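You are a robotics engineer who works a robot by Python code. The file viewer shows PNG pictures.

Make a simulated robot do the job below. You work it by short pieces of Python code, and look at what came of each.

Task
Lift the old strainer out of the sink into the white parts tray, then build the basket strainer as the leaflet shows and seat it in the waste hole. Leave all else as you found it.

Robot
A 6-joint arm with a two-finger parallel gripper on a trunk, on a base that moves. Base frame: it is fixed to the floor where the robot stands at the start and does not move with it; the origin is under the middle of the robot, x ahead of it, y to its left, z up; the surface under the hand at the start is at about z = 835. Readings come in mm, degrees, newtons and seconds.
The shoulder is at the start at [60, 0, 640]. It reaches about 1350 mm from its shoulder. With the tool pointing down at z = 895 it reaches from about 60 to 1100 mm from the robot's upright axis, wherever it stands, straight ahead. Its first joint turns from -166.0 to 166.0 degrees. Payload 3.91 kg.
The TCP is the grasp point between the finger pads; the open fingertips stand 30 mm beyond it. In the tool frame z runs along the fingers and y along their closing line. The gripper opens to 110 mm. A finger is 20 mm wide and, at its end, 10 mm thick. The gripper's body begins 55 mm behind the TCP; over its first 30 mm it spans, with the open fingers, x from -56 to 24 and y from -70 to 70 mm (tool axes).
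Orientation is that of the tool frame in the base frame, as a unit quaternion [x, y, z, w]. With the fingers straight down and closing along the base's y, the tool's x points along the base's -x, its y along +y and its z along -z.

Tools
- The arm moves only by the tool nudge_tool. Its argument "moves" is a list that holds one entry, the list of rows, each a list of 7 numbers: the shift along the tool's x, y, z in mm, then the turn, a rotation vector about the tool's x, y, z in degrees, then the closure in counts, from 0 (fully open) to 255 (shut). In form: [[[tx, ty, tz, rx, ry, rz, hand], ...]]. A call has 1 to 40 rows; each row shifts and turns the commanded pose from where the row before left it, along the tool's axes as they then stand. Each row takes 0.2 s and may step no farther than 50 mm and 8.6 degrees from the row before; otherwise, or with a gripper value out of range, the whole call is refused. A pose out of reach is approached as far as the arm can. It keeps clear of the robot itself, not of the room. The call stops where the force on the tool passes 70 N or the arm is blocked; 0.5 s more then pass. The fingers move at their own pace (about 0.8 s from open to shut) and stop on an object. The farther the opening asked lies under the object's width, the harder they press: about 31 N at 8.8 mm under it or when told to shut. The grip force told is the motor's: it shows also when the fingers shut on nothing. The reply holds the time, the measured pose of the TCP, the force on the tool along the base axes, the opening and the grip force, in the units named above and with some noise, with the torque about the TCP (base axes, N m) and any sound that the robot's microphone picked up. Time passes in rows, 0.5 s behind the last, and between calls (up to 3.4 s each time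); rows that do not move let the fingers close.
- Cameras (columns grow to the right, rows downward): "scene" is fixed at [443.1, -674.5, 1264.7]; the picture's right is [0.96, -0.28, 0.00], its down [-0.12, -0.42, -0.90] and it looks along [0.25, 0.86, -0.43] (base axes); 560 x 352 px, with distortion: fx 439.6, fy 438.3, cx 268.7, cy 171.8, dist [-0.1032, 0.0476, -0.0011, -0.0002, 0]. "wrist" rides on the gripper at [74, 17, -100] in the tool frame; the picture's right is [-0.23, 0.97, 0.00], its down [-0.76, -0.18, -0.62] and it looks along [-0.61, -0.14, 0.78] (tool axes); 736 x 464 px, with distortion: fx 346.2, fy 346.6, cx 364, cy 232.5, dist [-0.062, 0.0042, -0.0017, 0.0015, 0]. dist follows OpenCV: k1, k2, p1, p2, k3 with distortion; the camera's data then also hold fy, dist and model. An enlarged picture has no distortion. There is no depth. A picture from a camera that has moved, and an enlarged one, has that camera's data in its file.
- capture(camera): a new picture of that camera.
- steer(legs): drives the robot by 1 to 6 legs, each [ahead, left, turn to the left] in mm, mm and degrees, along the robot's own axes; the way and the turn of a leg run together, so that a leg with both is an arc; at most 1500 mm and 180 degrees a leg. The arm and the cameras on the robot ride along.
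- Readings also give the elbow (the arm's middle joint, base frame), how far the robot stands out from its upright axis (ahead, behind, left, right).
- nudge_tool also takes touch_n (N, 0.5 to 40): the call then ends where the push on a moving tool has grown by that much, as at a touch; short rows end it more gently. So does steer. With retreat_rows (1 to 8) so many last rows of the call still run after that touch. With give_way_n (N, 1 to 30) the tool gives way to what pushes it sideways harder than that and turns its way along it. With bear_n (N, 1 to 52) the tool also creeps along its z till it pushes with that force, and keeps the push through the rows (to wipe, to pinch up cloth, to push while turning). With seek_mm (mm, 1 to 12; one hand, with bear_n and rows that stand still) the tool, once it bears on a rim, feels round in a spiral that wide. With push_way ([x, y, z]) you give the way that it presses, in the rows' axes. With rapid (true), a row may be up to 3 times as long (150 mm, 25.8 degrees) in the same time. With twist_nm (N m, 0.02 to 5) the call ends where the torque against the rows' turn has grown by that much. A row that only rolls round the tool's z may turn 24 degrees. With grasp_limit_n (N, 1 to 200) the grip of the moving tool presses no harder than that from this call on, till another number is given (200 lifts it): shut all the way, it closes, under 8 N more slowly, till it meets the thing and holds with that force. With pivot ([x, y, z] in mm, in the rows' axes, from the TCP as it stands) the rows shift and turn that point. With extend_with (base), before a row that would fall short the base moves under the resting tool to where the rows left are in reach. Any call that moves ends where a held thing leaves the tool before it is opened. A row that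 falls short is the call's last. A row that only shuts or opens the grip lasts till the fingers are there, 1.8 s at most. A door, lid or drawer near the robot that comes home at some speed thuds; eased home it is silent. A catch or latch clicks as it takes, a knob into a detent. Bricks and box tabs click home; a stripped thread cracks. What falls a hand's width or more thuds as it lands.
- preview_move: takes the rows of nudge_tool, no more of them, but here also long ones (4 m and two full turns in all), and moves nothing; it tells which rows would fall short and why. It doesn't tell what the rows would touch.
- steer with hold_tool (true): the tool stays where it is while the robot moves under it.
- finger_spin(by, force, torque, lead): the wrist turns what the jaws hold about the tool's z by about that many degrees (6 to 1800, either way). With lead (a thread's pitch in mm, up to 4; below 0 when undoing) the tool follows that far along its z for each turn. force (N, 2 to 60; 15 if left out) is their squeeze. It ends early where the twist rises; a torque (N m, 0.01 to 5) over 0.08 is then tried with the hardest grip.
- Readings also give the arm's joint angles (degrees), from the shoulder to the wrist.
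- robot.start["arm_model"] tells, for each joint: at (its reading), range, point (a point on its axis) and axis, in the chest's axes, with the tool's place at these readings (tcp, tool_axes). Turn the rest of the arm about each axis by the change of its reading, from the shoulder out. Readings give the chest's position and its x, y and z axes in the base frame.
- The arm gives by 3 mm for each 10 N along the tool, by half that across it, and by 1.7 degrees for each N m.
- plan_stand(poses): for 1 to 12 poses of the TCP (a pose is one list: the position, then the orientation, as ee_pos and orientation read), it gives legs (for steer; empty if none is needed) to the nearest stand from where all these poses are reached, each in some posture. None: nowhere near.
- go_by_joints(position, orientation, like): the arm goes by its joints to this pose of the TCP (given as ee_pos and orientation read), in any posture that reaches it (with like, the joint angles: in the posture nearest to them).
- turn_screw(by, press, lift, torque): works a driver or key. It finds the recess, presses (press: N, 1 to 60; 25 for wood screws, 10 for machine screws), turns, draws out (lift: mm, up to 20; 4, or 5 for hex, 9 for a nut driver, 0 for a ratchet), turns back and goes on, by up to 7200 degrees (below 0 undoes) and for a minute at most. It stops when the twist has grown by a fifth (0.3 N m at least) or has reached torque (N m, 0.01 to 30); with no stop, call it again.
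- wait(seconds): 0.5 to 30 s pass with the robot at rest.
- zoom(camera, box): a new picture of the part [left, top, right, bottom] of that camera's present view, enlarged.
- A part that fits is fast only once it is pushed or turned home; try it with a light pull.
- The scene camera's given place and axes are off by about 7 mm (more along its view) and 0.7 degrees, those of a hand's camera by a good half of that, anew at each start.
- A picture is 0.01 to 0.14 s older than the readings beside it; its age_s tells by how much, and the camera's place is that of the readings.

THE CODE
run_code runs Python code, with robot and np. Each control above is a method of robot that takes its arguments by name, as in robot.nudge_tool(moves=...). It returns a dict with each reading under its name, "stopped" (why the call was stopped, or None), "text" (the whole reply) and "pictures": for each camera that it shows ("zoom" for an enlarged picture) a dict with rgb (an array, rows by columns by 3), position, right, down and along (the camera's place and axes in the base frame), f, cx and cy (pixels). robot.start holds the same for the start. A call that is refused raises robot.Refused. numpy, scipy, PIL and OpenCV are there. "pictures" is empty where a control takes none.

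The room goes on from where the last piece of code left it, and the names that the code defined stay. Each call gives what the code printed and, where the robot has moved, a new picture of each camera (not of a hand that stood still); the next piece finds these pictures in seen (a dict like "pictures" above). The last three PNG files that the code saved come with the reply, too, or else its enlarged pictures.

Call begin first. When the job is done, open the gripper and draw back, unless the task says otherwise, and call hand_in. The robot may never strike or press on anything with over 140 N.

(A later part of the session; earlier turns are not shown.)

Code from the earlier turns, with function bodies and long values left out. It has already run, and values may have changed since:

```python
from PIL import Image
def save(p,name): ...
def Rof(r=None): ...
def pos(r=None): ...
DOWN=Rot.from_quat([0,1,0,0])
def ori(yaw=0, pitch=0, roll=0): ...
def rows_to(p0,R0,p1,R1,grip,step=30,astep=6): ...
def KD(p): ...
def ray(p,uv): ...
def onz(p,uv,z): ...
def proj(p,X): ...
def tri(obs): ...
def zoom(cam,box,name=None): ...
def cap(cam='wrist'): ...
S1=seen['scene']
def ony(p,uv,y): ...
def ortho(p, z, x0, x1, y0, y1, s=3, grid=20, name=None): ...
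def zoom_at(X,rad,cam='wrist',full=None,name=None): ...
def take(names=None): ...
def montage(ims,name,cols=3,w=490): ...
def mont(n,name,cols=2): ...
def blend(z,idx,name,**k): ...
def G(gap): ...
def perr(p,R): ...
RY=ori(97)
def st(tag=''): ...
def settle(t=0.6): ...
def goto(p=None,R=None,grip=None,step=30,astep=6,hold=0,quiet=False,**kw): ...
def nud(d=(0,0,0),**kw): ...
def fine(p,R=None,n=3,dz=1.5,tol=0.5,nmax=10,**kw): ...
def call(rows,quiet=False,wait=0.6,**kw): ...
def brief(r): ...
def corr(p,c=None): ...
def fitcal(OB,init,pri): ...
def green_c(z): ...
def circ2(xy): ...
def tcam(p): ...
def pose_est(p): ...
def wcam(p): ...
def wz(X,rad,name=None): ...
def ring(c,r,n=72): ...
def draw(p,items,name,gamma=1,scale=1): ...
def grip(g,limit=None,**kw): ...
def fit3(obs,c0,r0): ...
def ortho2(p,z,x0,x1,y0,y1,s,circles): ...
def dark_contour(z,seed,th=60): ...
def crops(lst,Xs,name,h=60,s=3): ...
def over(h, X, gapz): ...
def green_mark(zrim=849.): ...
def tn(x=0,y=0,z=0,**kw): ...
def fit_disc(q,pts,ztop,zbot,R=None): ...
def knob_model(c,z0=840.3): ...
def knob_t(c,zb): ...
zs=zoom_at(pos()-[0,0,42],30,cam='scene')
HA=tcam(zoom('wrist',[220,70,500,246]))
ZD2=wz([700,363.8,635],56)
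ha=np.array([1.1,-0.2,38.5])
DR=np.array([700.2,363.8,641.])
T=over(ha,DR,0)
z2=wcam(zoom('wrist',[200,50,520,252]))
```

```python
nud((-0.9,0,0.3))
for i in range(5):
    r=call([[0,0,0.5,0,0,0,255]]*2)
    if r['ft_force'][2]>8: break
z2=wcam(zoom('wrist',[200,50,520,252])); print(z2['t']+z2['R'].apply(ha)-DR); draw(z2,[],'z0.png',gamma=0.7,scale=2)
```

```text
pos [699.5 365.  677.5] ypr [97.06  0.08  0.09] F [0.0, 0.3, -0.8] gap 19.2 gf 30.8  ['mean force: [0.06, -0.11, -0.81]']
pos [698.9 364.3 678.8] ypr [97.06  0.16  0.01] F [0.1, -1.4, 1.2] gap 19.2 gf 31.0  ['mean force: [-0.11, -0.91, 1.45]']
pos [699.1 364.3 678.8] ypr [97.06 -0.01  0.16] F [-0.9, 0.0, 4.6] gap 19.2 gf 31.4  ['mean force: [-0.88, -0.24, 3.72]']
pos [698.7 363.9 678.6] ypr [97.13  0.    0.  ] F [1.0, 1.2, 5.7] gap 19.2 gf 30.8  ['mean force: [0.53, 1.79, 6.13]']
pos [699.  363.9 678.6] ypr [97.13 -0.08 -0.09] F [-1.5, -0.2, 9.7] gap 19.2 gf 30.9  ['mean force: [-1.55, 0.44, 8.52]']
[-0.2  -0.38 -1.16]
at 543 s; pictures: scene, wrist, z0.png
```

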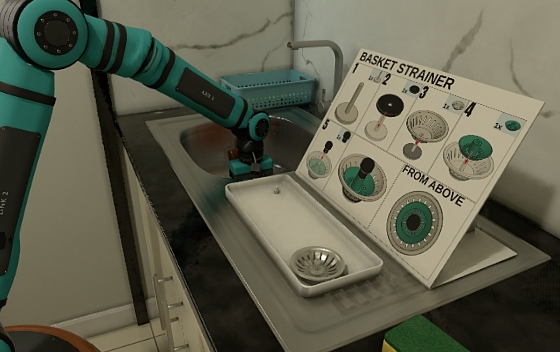

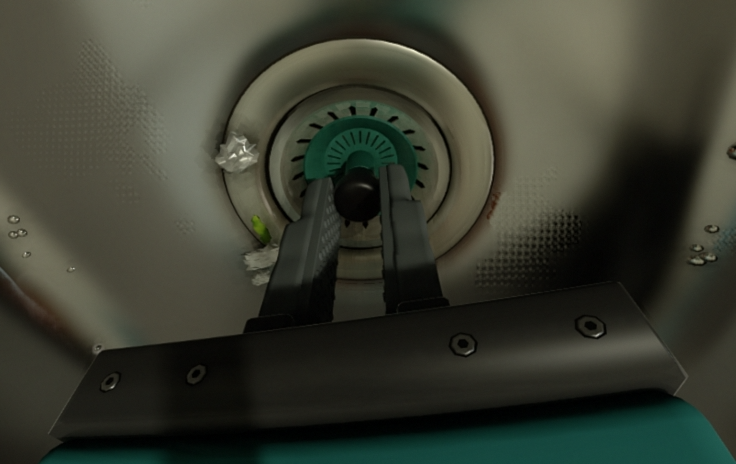

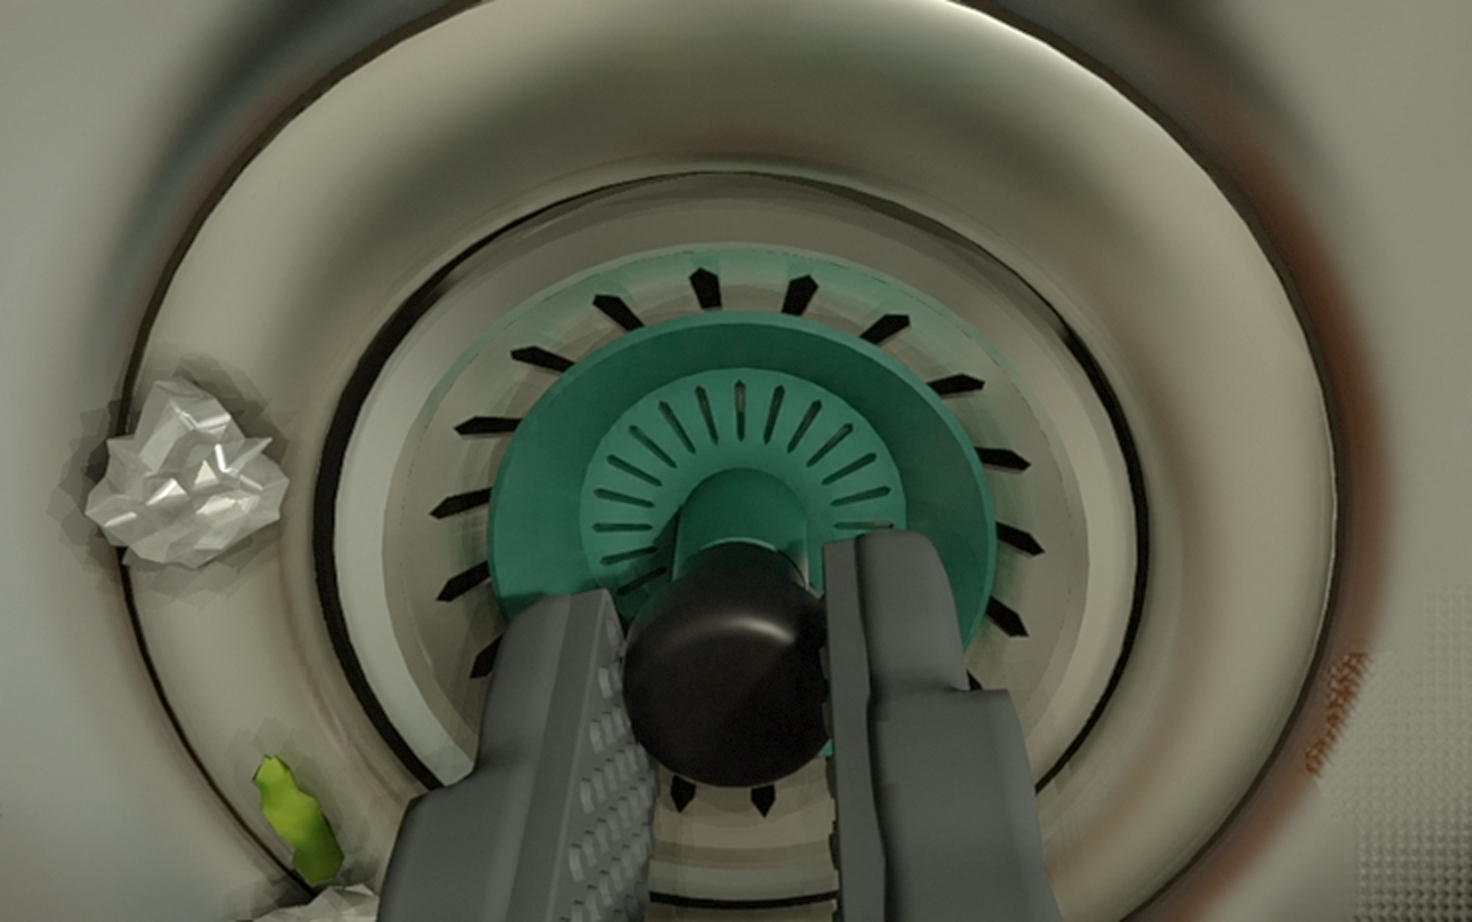

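```python
call([[0,0,-0.5,0,0,0,255]]*5)
grip(G(36))
nud((0,0,50),step=6)
goto([698,385,750],grip=0,step=10,quiet=True)
F1=wz([700,363.8,645],62,'z0.png')
goto([685,310,750],step=12,quiet=True)
F2=wz([700,363.8,645],62,'z1.png')
```

```text
pos [699.4 363.8 678.8] ypr [97.13  0.    0.  ] F [-0.7, 0.7, 3.0] gap 19.2 gf 30.6  ['mean force: [-1.0, 0.48, 2.73]']
pos [699.8 363.2 676.4] ypr [97.13  0.07  0.25] F [-0.2, -0.3, -0.6] gap 36.2 gf 0.1  ['mean force: [-0.74, 0.03, 0.51]', 'mean force: [0.07, -0.12, 0.09]']
pos [699.9 364.4 727.2] ypr [97.13  0.07  0.25] F [-0.4, -0.1, 0.4] gap 36.2 gf 0.1  ['mean force: [-0.19, -0.12, 0.08]']
at 554 s; pictures: scene, wrist, z0.png, z1.png
```

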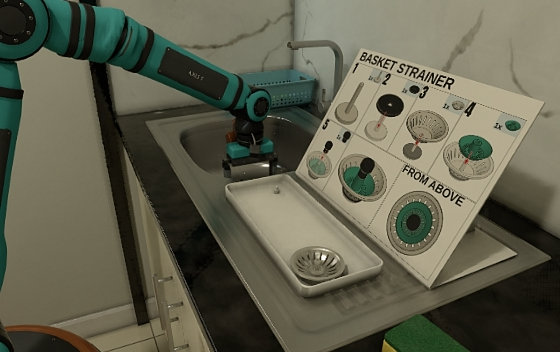

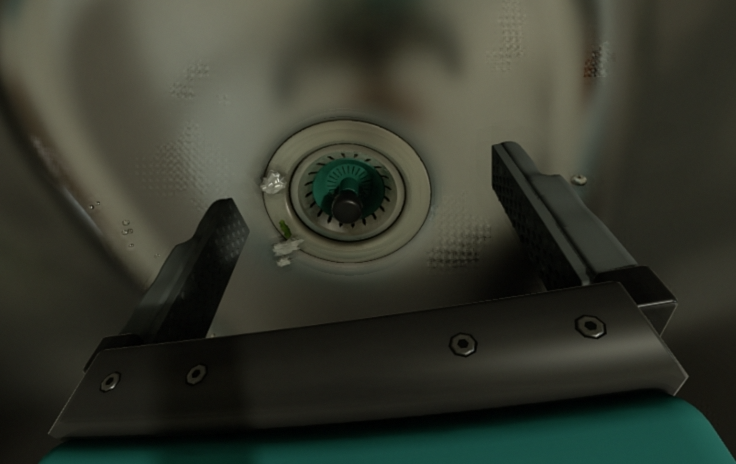

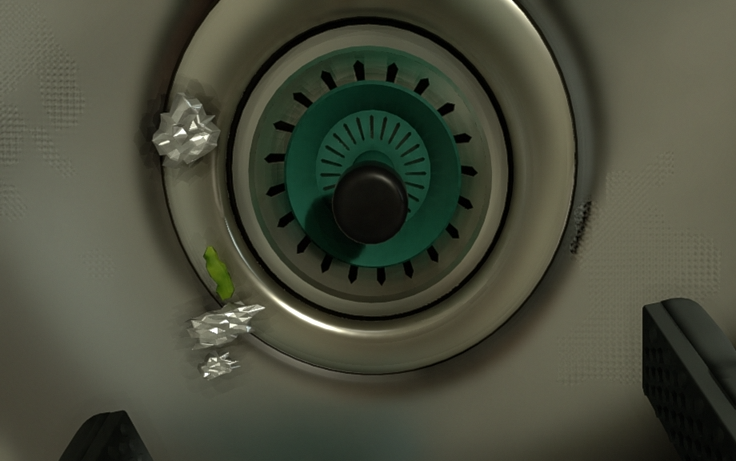

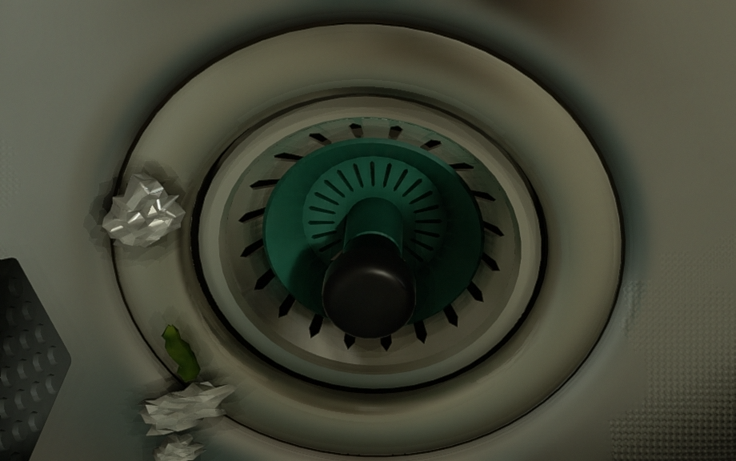

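```python
goto([648,350,790],step=12,quiet=True)
goto([645,350,1000],step=18,quiet=True)
goto([650,-150,990],step=25)
F3=wz([662,-193,855],60); draw(F3,[ring([662,-193,859],41,60)],'z0.png',scale=2)
zs=zoom_at([662,-193,855],60,cam='scene'); draw(zs,[],'z1.png',scale=2)
```

```text
pos [ 649.6 -149.2  990.3] ypr [96.97  0.01 -0.16] F [-0.8, 0.0, 0.4] gap 109.8 gf 0.0  ['mean force: [-0.21, 0.09, -0.09]']
at 566 s; pictures: scene, wrist, z0.png, z1.png
```

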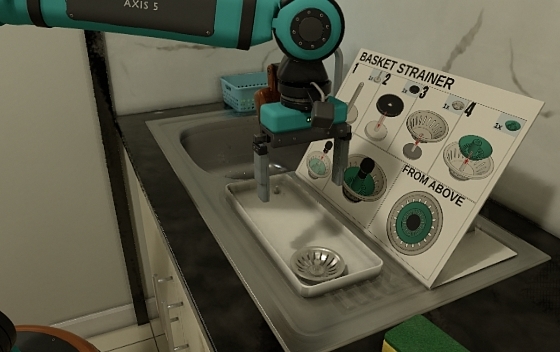

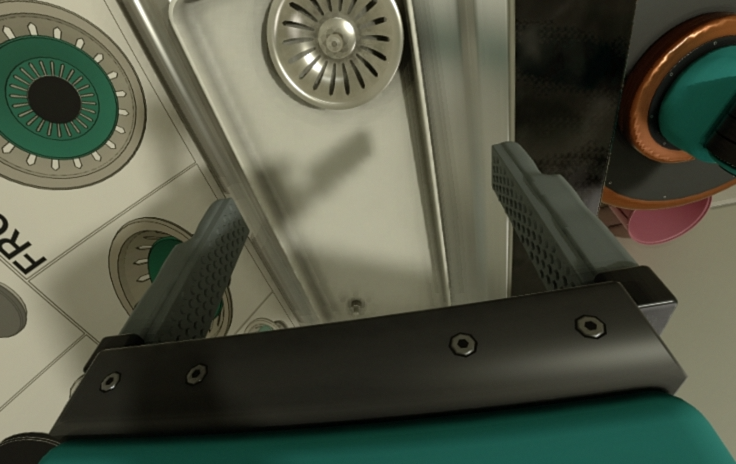

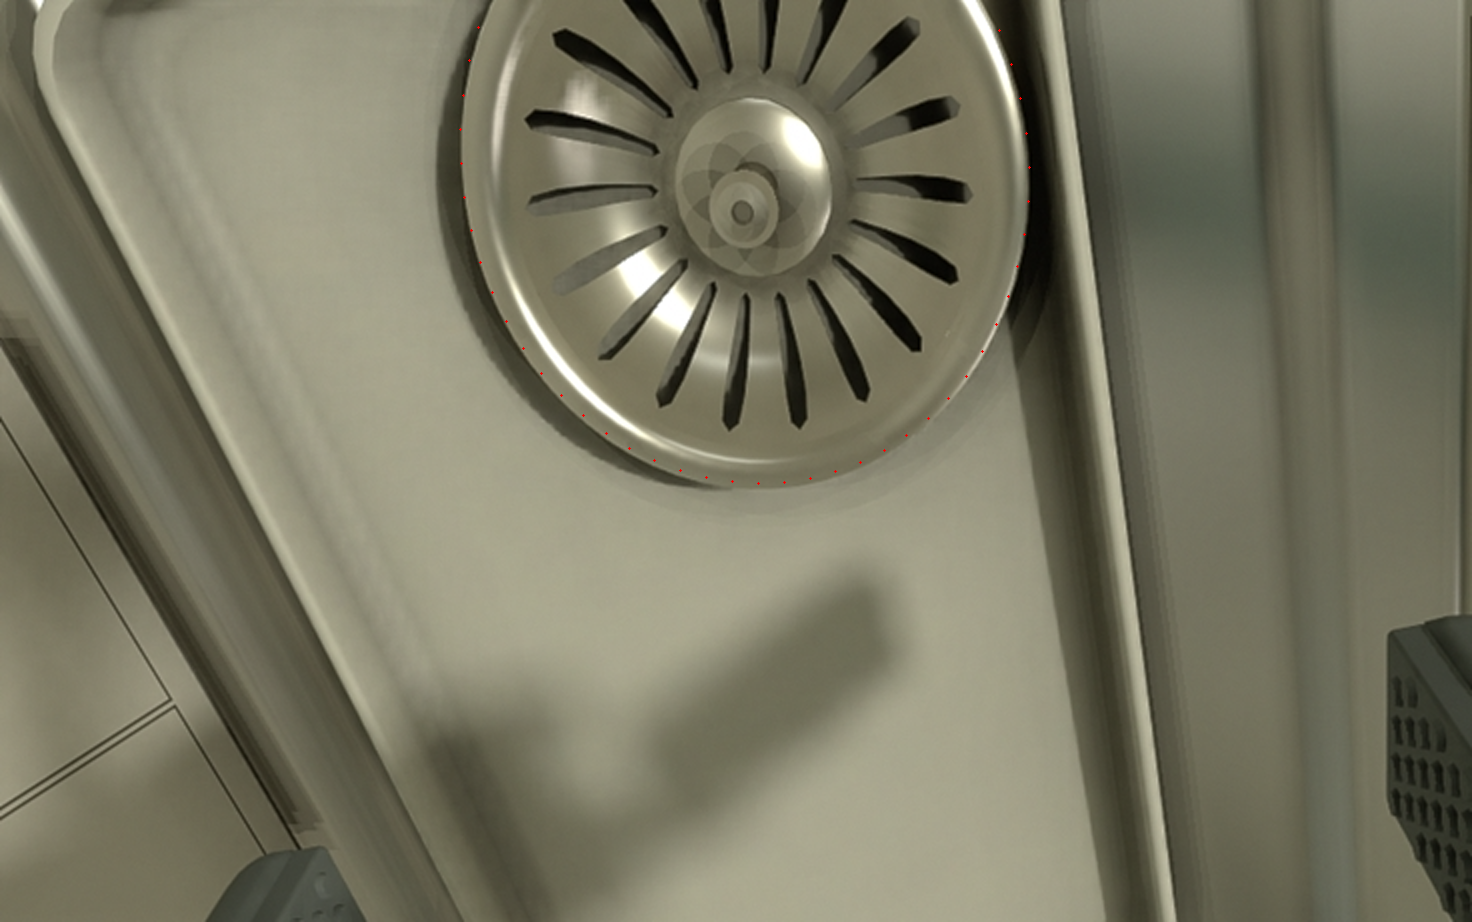

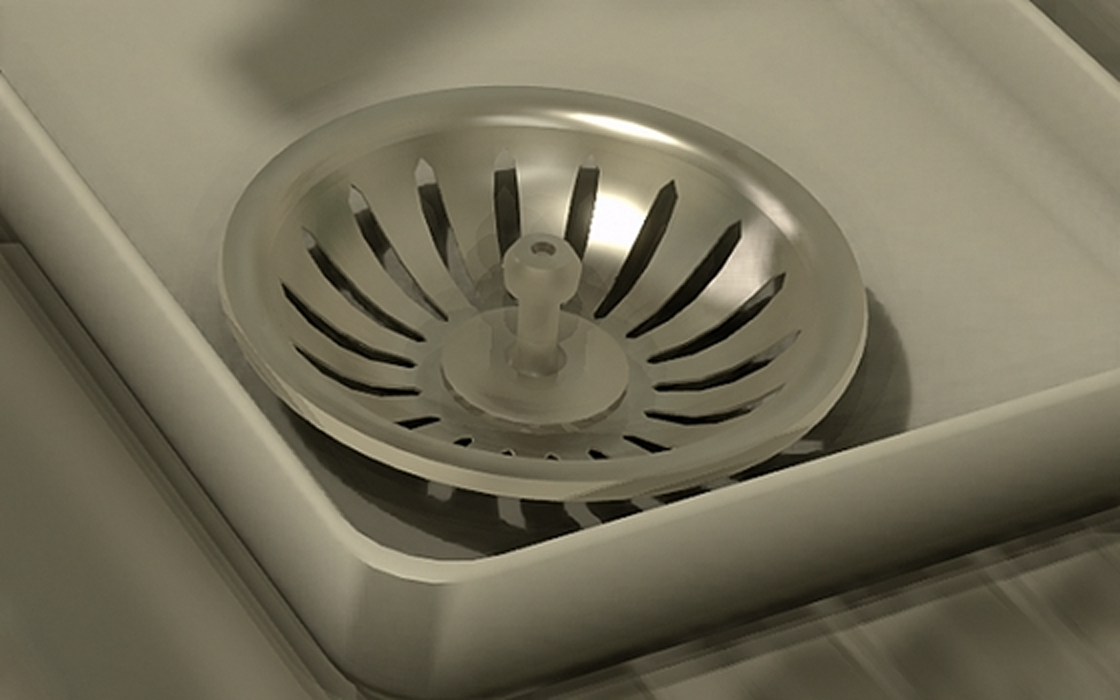

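```python
goto([540,-50,1090],quiet=True)
goto([480,330,1100],DOWN)
fs=cap('scene')
d=np.abs(fs['rgb'].astype(int)-S1['rgb'].astype(int)).max(2)
Image.fromarray(np.hstack([fs['rgb'],np.repeat(np.clip(d*4,0,255).astype(np.uint8)[...,None],3,2)])).save('z0.png')
zoom('wrist',[352,122,472,198],'z1.png');
```

```text
pos [ 479.4  329.8 1098.1] ypr [-0.11 -0.11 -0.11] F [0.3, -0.4, 0.2] gap 109.8 gf 0.0  ['mean force: [0.08, 0.29, -0.18]']
at 573 s; pictures: scene, wrist, z0.png, z1.png
```

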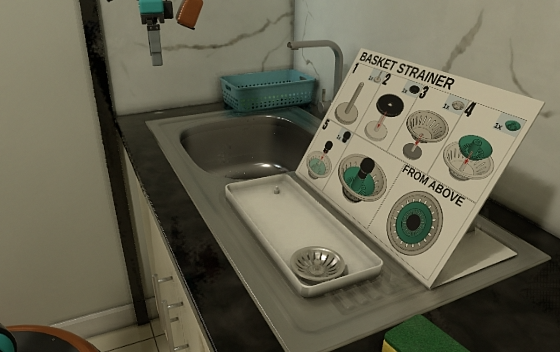

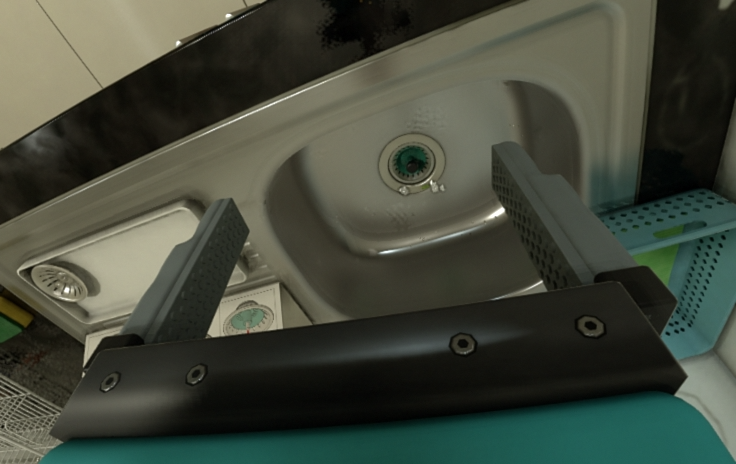

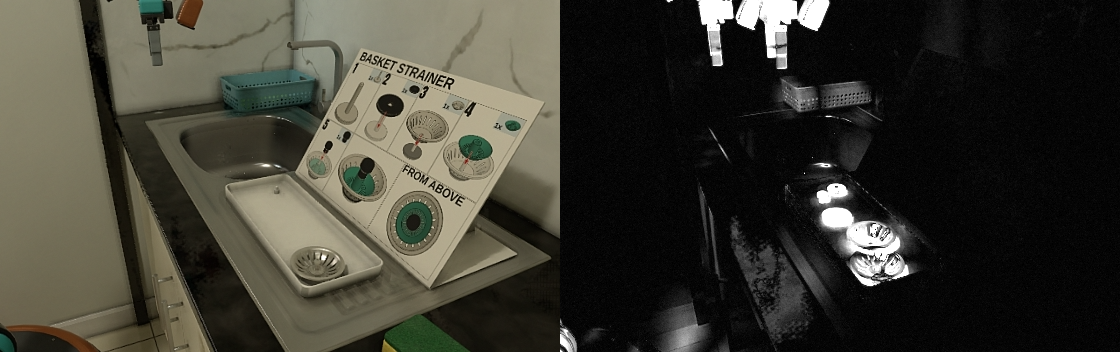

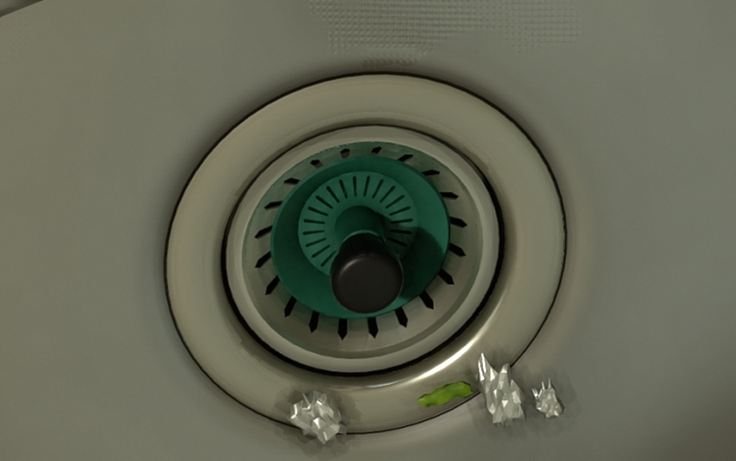

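Request:
hand_in()

```text
Handed in.
```

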